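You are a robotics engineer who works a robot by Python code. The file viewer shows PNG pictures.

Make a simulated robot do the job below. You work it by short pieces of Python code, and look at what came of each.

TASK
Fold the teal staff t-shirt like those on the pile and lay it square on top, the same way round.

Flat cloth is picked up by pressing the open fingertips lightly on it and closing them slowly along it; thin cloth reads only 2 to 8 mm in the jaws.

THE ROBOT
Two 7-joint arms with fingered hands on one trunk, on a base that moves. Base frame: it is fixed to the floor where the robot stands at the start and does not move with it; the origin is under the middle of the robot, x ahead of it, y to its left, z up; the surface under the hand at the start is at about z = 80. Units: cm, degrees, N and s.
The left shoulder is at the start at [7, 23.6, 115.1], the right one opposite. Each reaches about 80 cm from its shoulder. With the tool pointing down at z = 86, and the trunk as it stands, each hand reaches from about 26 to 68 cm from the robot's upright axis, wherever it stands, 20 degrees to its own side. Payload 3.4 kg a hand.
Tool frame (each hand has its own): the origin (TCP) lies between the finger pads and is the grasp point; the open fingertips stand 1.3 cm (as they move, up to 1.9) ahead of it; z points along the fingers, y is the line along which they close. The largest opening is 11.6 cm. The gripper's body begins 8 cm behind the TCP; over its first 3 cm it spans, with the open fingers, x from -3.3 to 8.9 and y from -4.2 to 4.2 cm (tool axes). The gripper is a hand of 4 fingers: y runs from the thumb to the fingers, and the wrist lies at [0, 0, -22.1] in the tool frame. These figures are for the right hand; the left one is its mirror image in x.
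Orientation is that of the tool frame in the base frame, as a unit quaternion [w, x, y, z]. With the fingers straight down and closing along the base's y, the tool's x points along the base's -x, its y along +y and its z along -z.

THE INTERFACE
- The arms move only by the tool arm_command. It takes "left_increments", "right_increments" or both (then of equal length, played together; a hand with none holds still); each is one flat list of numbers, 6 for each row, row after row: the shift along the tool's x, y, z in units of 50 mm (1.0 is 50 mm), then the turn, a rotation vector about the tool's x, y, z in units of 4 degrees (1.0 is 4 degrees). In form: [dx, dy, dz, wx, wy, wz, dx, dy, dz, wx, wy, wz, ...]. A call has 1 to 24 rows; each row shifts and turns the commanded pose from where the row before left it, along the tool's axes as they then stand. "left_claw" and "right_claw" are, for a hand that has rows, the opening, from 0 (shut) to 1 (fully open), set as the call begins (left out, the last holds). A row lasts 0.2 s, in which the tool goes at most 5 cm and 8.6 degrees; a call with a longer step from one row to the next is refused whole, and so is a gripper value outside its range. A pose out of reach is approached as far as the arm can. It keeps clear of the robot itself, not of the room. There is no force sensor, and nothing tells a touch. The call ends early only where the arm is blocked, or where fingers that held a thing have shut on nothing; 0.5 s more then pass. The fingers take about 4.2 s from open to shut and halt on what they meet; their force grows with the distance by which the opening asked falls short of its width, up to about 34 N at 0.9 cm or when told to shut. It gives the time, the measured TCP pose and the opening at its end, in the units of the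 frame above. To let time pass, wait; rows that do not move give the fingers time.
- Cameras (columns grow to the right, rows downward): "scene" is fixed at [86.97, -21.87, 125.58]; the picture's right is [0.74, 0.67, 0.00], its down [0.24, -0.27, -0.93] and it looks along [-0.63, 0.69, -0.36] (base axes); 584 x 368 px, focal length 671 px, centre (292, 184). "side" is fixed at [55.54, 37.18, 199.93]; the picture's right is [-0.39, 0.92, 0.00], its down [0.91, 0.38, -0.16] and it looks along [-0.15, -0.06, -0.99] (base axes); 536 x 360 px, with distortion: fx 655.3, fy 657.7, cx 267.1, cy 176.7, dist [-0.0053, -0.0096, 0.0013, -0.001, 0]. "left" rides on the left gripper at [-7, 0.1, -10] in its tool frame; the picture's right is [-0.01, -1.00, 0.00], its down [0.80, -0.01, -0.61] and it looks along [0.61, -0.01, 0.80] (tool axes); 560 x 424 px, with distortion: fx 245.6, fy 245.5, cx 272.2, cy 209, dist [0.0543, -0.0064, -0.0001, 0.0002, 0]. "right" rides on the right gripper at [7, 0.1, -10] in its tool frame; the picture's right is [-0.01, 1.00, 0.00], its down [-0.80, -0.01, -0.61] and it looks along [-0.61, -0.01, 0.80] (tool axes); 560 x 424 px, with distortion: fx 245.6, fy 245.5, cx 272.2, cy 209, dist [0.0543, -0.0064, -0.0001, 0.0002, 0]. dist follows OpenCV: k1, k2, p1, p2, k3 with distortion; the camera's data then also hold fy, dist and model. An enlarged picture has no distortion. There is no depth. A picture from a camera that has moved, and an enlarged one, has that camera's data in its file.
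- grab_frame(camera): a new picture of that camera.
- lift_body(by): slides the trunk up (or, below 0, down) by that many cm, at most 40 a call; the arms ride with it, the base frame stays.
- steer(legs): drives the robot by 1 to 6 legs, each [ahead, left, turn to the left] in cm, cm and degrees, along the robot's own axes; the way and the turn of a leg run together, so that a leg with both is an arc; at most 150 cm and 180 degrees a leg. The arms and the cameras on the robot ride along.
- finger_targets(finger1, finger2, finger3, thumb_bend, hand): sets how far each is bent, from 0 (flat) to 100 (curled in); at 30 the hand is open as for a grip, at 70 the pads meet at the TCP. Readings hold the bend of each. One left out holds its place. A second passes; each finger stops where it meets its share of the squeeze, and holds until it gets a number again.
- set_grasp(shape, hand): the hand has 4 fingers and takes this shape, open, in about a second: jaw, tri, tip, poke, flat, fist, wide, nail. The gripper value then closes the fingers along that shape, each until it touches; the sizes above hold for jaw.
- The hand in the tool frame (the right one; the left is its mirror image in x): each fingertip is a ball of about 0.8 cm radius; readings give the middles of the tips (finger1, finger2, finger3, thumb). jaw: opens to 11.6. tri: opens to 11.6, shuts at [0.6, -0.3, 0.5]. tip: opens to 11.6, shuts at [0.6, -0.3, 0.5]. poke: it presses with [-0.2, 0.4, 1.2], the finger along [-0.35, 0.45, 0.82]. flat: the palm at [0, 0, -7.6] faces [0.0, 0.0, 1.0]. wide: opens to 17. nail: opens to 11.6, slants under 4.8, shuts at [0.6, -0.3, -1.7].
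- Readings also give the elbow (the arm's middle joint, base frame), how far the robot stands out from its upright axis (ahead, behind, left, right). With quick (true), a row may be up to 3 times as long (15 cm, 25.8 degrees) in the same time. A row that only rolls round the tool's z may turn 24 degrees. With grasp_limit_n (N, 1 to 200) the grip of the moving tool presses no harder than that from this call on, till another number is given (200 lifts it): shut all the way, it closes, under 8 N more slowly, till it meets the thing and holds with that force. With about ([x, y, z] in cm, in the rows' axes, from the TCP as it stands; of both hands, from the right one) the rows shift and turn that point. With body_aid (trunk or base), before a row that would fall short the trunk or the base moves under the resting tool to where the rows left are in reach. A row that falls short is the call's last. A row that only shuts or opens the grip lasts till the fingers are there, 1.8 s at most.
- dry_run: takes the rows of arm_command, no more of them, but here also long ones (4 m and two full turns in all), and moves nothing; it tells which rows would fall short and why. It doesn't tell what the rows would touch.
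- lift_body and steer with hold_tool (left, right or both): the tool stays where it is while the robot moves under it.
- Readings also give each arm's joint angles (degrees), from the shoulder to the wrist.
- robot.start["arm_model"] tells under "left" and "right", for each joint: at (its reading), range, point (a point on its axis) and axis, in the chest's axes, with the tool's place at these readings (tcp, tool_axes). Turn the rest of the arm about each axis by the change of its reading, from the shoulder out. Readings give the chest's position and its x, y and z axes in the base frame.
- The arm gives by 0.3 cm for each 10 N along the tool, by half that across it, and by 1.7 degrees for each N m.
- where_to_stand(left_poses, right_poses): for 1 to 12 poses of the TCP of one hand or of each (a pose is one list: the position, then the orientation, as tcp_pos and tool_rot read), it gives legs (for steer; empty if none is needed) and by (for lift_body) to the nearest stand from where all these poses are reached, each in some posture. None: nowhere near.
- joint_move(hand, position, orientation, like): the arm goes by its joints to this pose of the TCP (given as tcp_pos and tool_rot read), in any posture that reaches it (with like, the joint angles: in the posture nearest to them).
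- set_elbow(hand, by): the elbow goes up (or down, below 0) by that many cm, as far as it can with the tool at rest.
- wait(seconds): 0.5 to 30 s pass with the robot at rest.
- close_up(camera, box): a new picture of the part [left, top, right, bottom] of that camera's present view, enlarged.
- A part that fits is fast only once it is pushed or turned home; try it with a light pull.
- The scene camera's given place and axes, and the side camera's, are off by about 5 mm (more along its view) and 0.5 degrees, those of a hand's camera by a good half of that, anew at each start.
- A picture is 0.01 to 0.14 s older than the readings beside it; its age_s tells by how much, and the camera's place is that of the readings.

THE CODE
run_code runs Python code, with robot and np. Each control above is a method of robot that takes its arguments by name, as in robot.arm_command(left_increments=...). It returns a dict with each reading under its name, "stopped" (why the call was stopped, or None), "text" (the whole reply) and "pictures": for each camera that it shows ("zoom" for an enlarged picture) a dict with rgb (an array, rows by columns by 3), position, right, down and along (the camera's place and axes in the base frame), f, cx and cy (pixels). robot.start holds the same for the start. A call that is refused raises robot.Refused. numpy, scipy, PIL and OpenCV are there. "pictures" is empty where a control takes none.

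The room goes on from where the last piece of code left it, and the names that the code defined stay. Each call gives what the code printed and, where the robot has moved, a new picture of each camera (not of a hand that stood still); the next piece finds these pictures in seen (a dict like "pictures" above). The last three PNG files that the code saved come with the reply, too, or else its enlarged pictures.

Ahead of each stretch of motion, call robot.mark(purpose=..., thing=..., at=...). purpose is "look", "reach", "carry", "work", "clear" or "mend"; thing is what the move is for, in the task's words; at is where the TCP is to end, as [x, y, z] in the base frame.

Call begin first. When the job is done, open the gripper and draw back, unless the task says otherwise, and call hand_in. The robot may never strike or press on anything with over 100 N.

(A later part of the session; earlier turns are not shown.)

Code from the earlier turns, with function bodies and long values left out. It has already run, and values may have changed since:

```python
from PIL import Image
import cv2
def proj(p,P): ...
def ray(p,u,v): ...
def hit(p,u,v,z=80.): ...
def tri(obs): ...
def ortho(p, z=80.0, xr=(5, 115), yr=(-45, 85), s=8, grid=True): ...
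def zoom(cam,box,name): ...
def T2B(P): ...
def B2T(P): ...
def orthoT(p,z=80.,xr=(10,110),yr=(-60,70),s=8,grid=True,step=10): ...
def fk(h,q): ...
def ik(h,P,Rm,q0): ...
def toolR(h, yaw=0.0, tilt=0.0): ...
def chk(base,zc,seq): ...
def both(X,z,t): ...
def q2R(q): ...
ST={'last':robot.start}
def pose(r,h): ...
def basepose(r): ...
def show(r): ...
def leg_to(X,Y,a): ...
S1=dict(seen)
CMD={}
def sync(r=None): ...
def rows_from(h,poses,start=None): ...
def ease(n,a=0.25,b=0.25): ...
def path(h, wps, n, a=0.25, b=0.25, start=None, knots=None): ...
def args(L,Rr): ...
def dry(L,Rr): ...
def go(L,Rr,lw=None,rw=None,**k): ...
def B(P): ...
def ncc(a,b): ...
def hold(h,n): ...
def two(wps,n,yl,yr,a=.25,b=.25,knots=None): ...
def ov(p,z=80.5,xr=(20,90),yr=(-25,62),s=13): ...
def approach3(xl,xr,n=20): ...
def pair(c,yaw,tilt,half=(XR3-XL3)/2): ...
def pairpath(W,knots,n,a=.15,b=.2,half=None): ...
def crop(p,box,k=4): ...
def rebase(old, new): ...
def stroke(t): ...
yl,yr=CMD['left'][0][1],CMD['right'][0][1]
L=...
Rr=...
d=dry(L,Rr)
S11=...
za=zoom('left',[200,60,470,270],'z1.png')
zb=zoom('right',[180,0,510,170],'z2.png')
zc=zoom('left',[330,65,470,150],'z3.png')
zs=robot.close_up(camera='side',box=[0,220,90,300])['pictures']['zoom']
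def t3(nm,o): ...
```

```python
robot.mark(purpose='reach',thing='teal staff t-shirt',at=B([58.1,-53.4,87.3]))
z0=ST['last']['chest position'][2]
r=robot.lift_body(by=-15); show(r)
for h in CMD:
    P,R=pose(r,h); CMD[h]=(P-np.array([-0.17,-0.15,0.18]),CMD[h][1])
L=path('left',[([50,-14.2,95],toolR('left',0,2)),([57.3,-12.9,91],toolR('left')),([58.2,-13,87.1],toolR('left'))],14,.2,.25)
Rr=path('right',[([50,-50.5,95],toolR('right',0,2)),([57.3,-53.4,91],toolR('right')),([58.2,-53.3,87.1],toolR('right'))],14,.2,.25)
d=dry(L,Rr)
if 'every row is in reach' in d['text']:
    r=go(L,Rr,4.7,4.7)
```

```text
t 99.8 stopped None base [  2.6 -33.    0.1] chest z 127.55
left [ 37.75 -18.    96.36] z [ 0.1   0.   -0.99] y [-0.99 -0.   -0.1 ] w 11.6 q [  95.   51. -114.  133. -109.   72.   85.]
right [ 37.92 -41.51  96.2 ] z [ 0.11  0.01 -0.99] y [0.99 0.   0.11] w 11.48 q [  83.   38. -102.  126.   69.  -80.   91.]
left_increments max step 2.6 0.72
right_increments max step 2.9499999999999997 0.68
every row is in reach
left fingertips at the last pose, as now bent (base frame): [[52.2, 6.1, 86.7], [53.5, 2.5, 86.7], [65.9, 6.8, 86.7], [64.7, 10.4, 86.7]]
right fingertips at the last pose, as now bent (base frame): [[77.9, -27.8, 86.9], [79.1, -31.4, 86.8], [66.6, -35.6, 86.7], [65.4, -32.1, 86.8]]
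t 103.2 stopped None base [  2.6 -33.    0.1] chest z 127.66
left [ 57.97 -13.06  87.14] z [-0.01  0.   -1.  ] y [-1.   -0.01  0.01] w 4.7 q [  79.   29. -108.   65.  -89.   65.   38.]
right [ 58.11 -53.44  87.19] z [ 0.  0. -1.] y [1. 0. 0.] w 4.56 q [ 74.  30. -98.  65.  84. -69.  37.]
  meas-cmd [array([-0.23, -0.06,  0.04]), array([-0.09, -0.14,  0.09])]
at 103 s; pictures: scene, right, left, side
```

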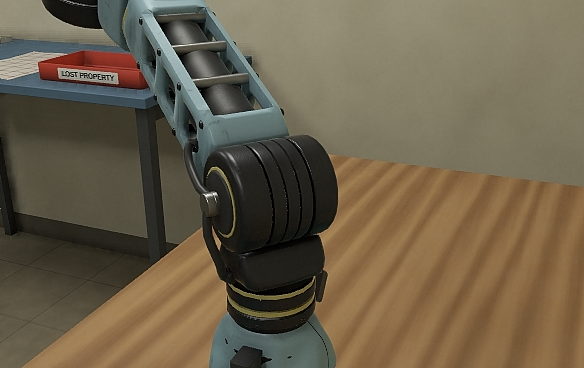

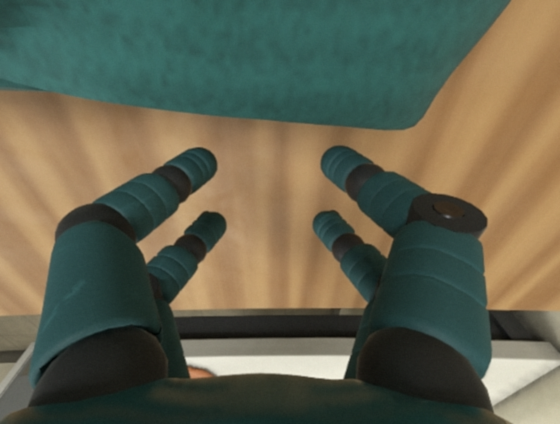

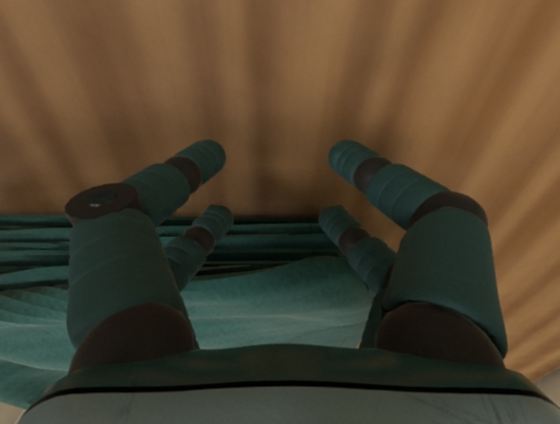

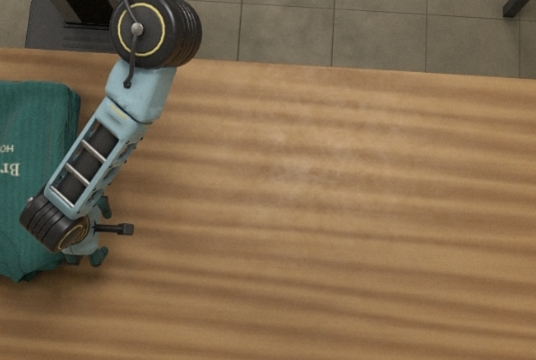

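```python
S12=dict(seen)
z1=zoom('left',[170,190,400,350],'z1.png')
p=S12['left']; print(B2T(p['position']))
for u,v in [(320,256),(270,262),(220,274),(270,248),(270,235),(270,222)]:
    o=B2T(p['position']); d_=B2T(ray(p,u,v))
    print((u,v),[ (Y,np.round((o+d_*(Y-o[1])/d_[1])[[0,2]],1).tolist()) for Y in(-17.5,-18.5,-19.8)])
p=S12['right']
for z in (86,87,88):
    print(z,'corner now',B2T(hit(p,415,127,z)),'before',B2T(hit(zb,425,252,z)),'edge',B2T(hit(p,330,126,z)),B2T(hit(p,200,114,z)),B2T(hit(p,40,90,z)))
```

```text
[57.95 -6.08 97.2 ]
(320, 256) [(-17.5, [61.0, 86.9]), (-18.5, [61.2, 86.0]), (-19.8, [61.6, 84.8])]
(270, 262) [(-17.5, [57.9, 87.4]), (-18.5, [57.9, 86.6]), (-19.8, [57.9, 85.5])]
(220, 274) [(-17.5, [55.1, 88.3]), (-18.5, [54.8, 87.6]), (-19.8, [54.5, 86.5])]
(270, 248) [(-17.5, [57.9, 86.3]), (-18.5, [57.9, 85.3]), (-19.8, [57.9, 84.1])]
(270, 235) [(-17.5, [57.9, 85.1]), (-18.5, [57.9, 84.0]), (-19.8, [57.8, 82.7])]
(270, 222) [(-17.5, [57.8, 83.7]), (-18.5, [57.8, 82.6]), (-19.8, [57.8, 81.0])]
86 corner now [ 64.55 -50.46  86.  ] before [ 65.11 -50.28  86.  ] edge [ 60.76 -50.33  86.  ] [ 55.01 -49.75  86.  ] [ 48.84 -48.88  86.  ]
87 corner now [ 63.98 -50.11  87.  ] before [ 64.3  -49.83  87.  ] edge [ 60.53 -49.99  87.  ] [ 55.29 -49.46  87.  ] [ 49.68 -48.67  87.  ]
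88 corner now [ 63.4  -49.76  88.  ] before [ 63.49 -49.38  88.  ] edge [ 60.29 -49.65  88.  ] [ 55.57 -49.17  88.  ] [ 50.51 -48.46  88.  ]
at 103 s; pictures: z1.png
```

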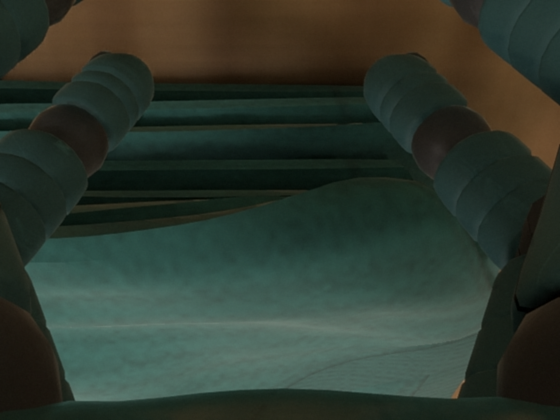

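```python
robot.mark(purpose='work',thing='teal staff t-shirt',at=B([58.2,-49,87.5]))
L=path('left',[([58.3,-15.8,87.05],toolR('left')),([58.3,-18.0,87.45],toolR('left'))],10,.2,.25)
Rr=path('right',[([58.3,-51.0,87.0],toolR('right')),([58.3,-48.7,87.4],toolR('right'))],10,.2,.25)
d=dry(L,Rr)
if 'every row is in reach' in d['text']:
    r=go(L,Rr)
    z1=zoom('side',[0,130,150,320],'z1.png')
```

```text
left_increments max step 0.65 0.0
right_increments max step 0.6 0.0
every row is in reach
left fingertips at the last pose, as now bent (base frame): [[57.2, 2.5, 87.1], [58.4, -1.1, 87.0], [64.4, 1.0, 87.0], [63.1, 4.6, 87.0]]
right fingertips at the last pose, as now bent (base frame): [[73.2, -24.5, 87.1], [74.5, -28.1, 87.1], [68.5, -30.1, 87.0], [67.3, -26.6, 87.0]]
t 105.7 stopped None base [  2.6 -33.    0.1] chest z 127.59
left [ 58.15 -18.08  87.55] z [-0.01  0.   -1.  ] y [-1.   -0.01  0.01] w 4.7 q [  80.   22. -109.   63.  -88.   66.   42.]
right [ 58.18 -48.82  87.59] z [ 0.01  0.   -1.  ] y [1.   0.   0.01] w 4.62 q [  76.   24. -100.   64.   84.  -69.   41.]
  meas-cmd [array([-0.15, -0.08,  0.1 ]), array([-0.12, -0.12,  0.19])]
at 106 s; pictures: scene, right, left, side, z1.png
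```

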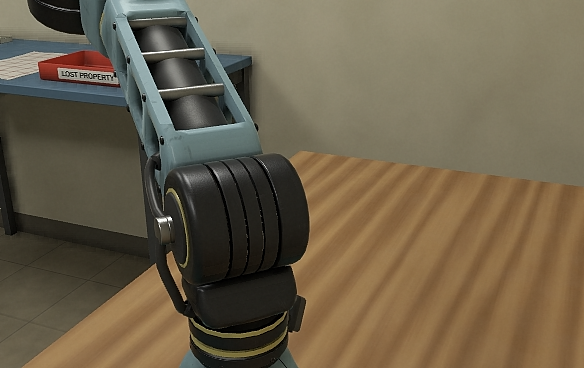

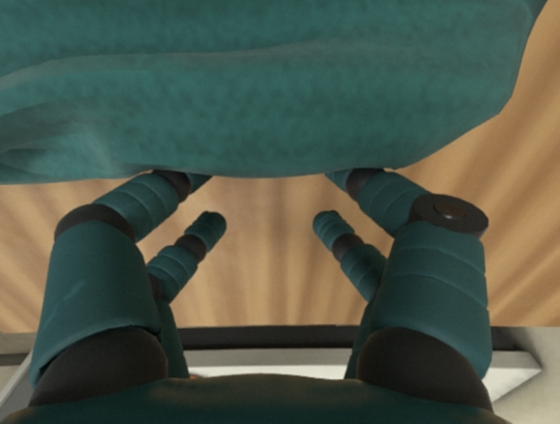

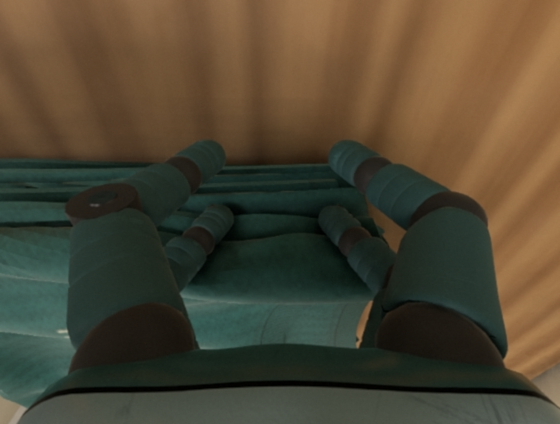

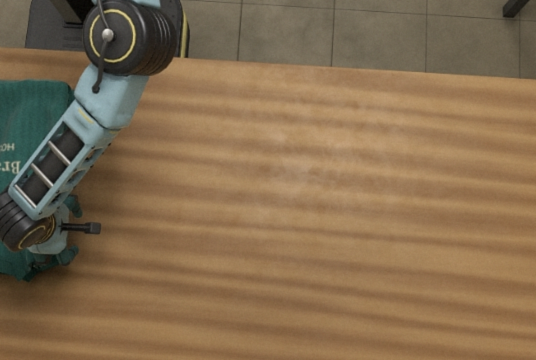

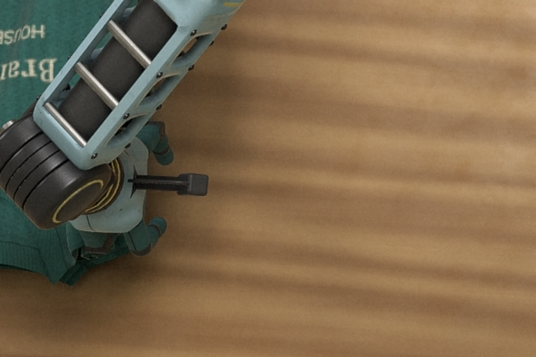

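```python
L=path('left',[([58.3,-15.5,87.4],toolR('left')),([58,-13.2,89.5],toolR('left')),([54,-13,98],toolR('left',0,3)),([42,-16,110],toolR('left',0,8))],20,.45,.2)
Rr=path('right',[([58.3,-51.2,87.3],toolR('right')),([58,-53.4,89.5],toolR('right')),([54,-52,98],toolR('right',0,3)),([42,-43,110],toolR('right',0,8))],20,.45,.2)
d=dry(L,Rr)
if 'every row is in reach' in d['text']:
    robot.mark(purpose='clear',thing='teal staff t-shirt',at=B([42,-43,110]))
    r=go(L,Rr,11.6,11.6)
    S13={k:robot.grab_frame(camera=k)['pictures'][k] for k in('left','right','side')}
    ims=[orthoT(S13[k],88,(25,80),(-52,-15),12,step=5) for k in('left','right','side')]
    Image.fromarray(np.hstack(ims)).save('a.png')
    za2=zoom('left',[180,60,450,270],'z1.png')
    zb2=zoom('right',[150,0,480,170],'z2.png')
```

```text
left_increments max step 2.55 0.76
right_increments max step 2.7 0.8
every row is in reach
left fingertips at the last pose, as now bent (base frame): [[41.2, -0.9, 109.2], [42.5, -4.5, 109.1], [48.4, -2.5, 110.0], [47.1, 1.1, 110.0]]
right fingertips at the last pose, as now bent (base frame): [[55.8, -24.5, 110.1], [57.1, -28.1, 110.1], [51.2, -30.1, 109.1], [49.9, -26.7, 109.1]]
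t 113.2 stopped None base [  2.6 -33.    0.1] chest z 127.59
left [ 41.79 -16.07 110.12] z [ 0.13  0.   -0.99] y [-0.99 -0.01 -0.13] w 11.5 q [ 109.   56. -101.  129.  -86.   85.   72.]
right [ 41.68 -43.17 110.08] z [ 0.14  0.   -0.99] y [ 0.99 -0.    0.14] w 11.48 q [100.  42. -91. 124.  91. -89.  82.]
  meas-cmd [array([-0.21, -0.07,  0.12]), array([-0.32, -0.17,  0.08])]
at 113 s; pictures: scene, right, left, side, a.png, z1.png, z2.png
```

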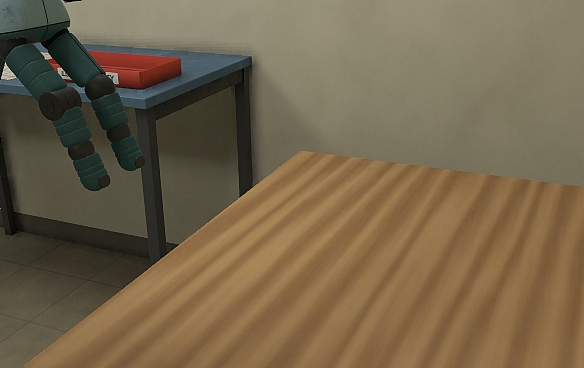

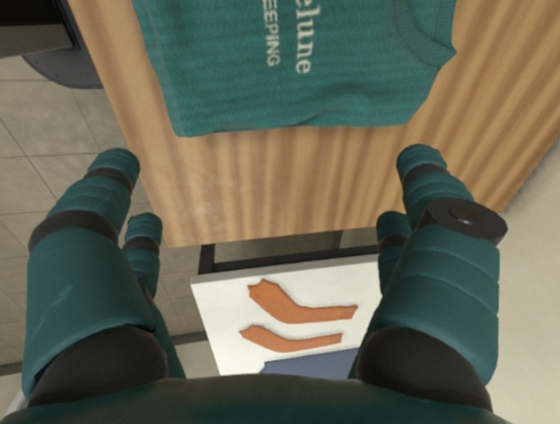

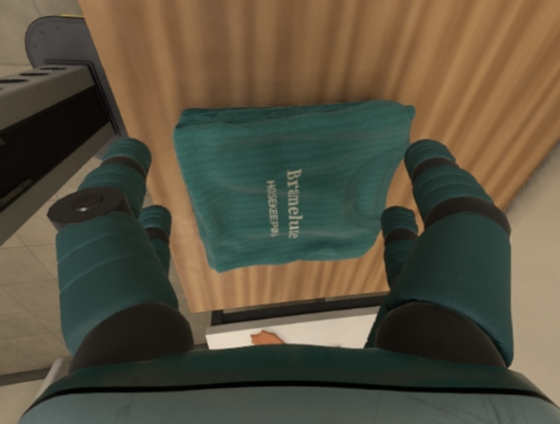

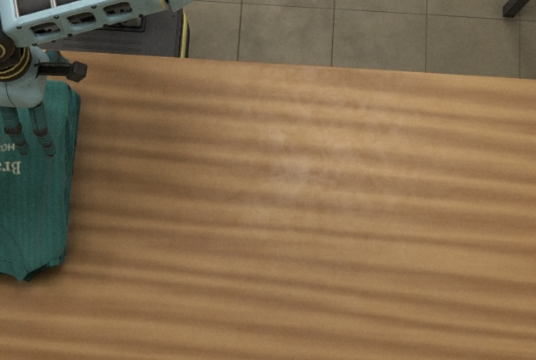

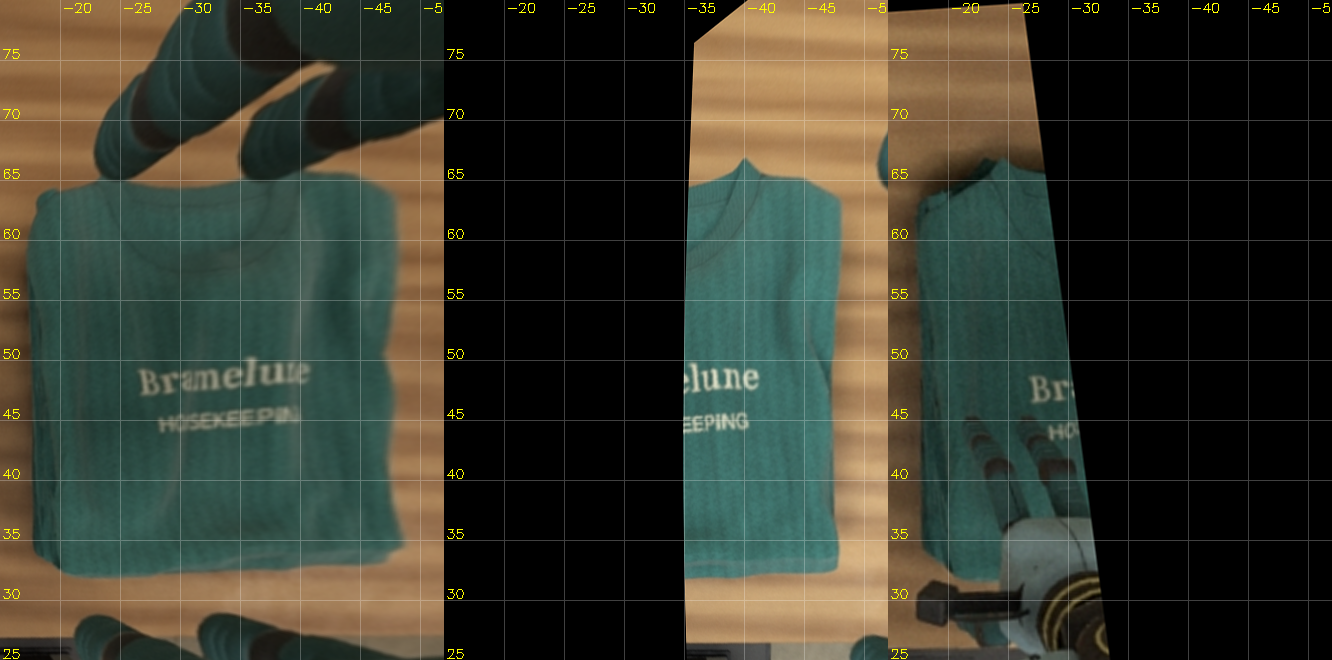

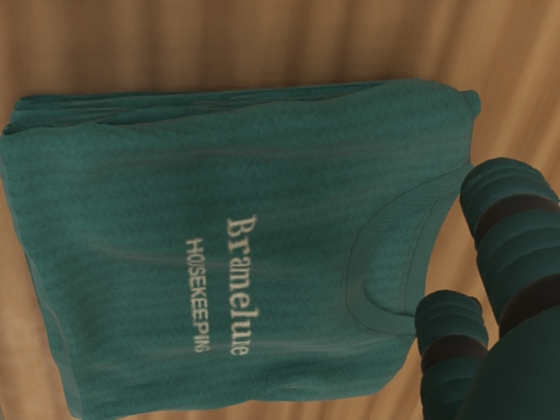

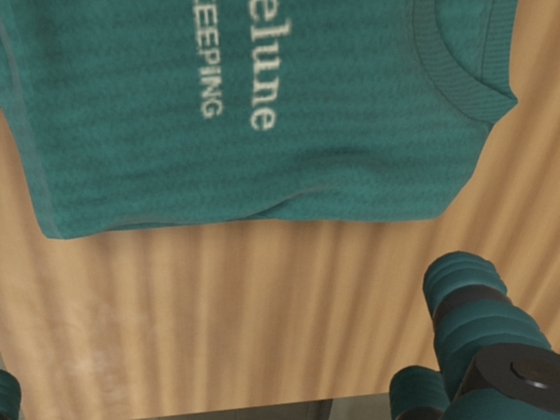

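```python
def t3(nm,o):
    X,e=tri(o); print(nm,B2T(X),np.round(e,2))
t3('last e',[(za2,238,356),(zb2,262,130)])
t3('G',[(za2,199,352),(zb2,211,118)])
for xr,yr_ in [((42,52),(-43,-36)),((34,42),(-46,-36)),((52,62),(-42,-36)),((50,62),(-47,-42))]:
    best=[]
    for z in np.arange(86,92.1,.25):
        a=orthoT(S13['left'],z,xr,yr_,10,False).astype(float).mean(-1); b=orthoT(S13['right'],z,xr,yr_,10,False).astype(float).mean(-1)
        a=cv2.GaussianBlur(a,(0,0),1.5)-cv2.GaussianBlur(a,(0,0),8); b=cv2.GaussianBlur(b,(0,0),1.5)-cv2.GaussianBlur(b,(0,0),8)
        best.append((round(float(cv2.matchTemplate(a.astype(np.float32),b[8:-8].astype(np.float32),cv2.TM_CCOEFF_NORMED).max()),2),float(z)))
    print(xr,yr_,sorted(best)[-2:])
print('left lobe',B2T(hit(za2,410,79,87.2)),'right corner',B2T(hit(zb2,435,219,87.8)),'right near',B2T(hit(zb2,60,238,88)),'collar tip',B2T(hit(zb2,517,100,88)))
z1=zoom('side',[0,70,150,320],'z1.png')
a=np.hstack([orthoT(S1['side'],86,(25,72),(-32,-12),16,step=5),orthoT(robot.grab_frame(camera='side')['pictures']['side'],86,(25,72),(-32,-12),16,step=5)]); Image.fromarray(a).save('a.png')
```

```text
last e [ 48.78 -41.32  87.55] [0.23 0.23]
G [ 45.19 -40.49  87.49] [0.18 0.18]
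(42, 52) (-43, -36) [(0.66, 87.25), (0.71, 87.5)]
(34, 42) (-46, -36) [(0.44, 88.75), (0.45, 88.5)]
(52, 62) (-42, -36) [(0.43, 87.75), (0.45, 87.5)]
(50, 62) (-47, -42) [(0.61, 88.25), (0.66, 88.5)]
left lobe [ 59.1  -17.43  87.2 ] right corner [ 63.44 -48.23  87.8 ] right near [ 33.63 -47.84  88.  ] collar tip [ 66.81 -39.94  88.  ]
at 113 s; pictures: z1.png, a.png
```

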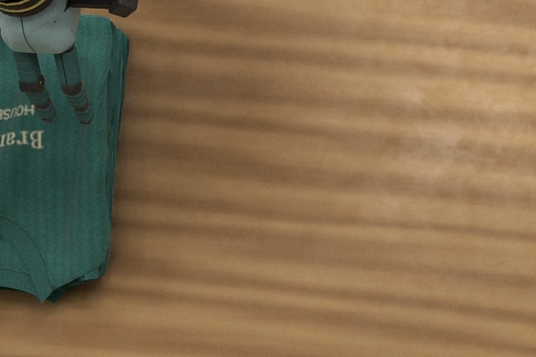

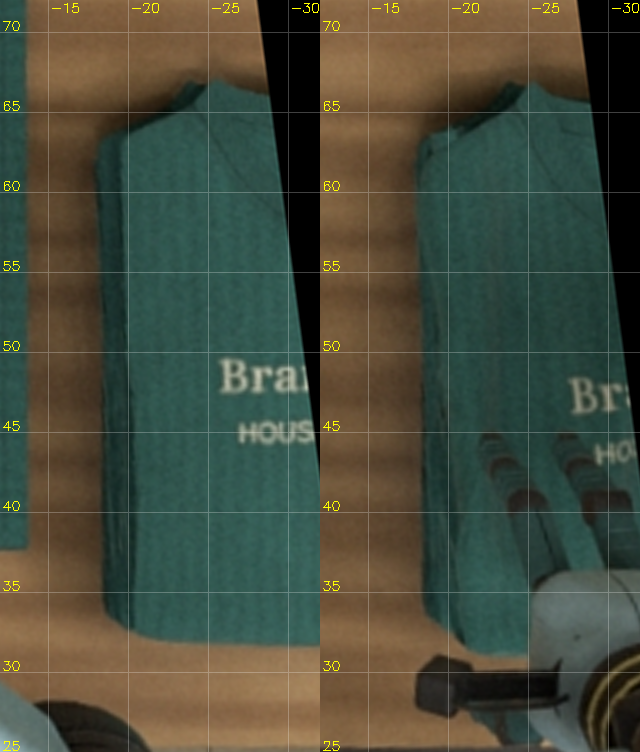

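Request:
hand_in()

```text
Handed in.
```

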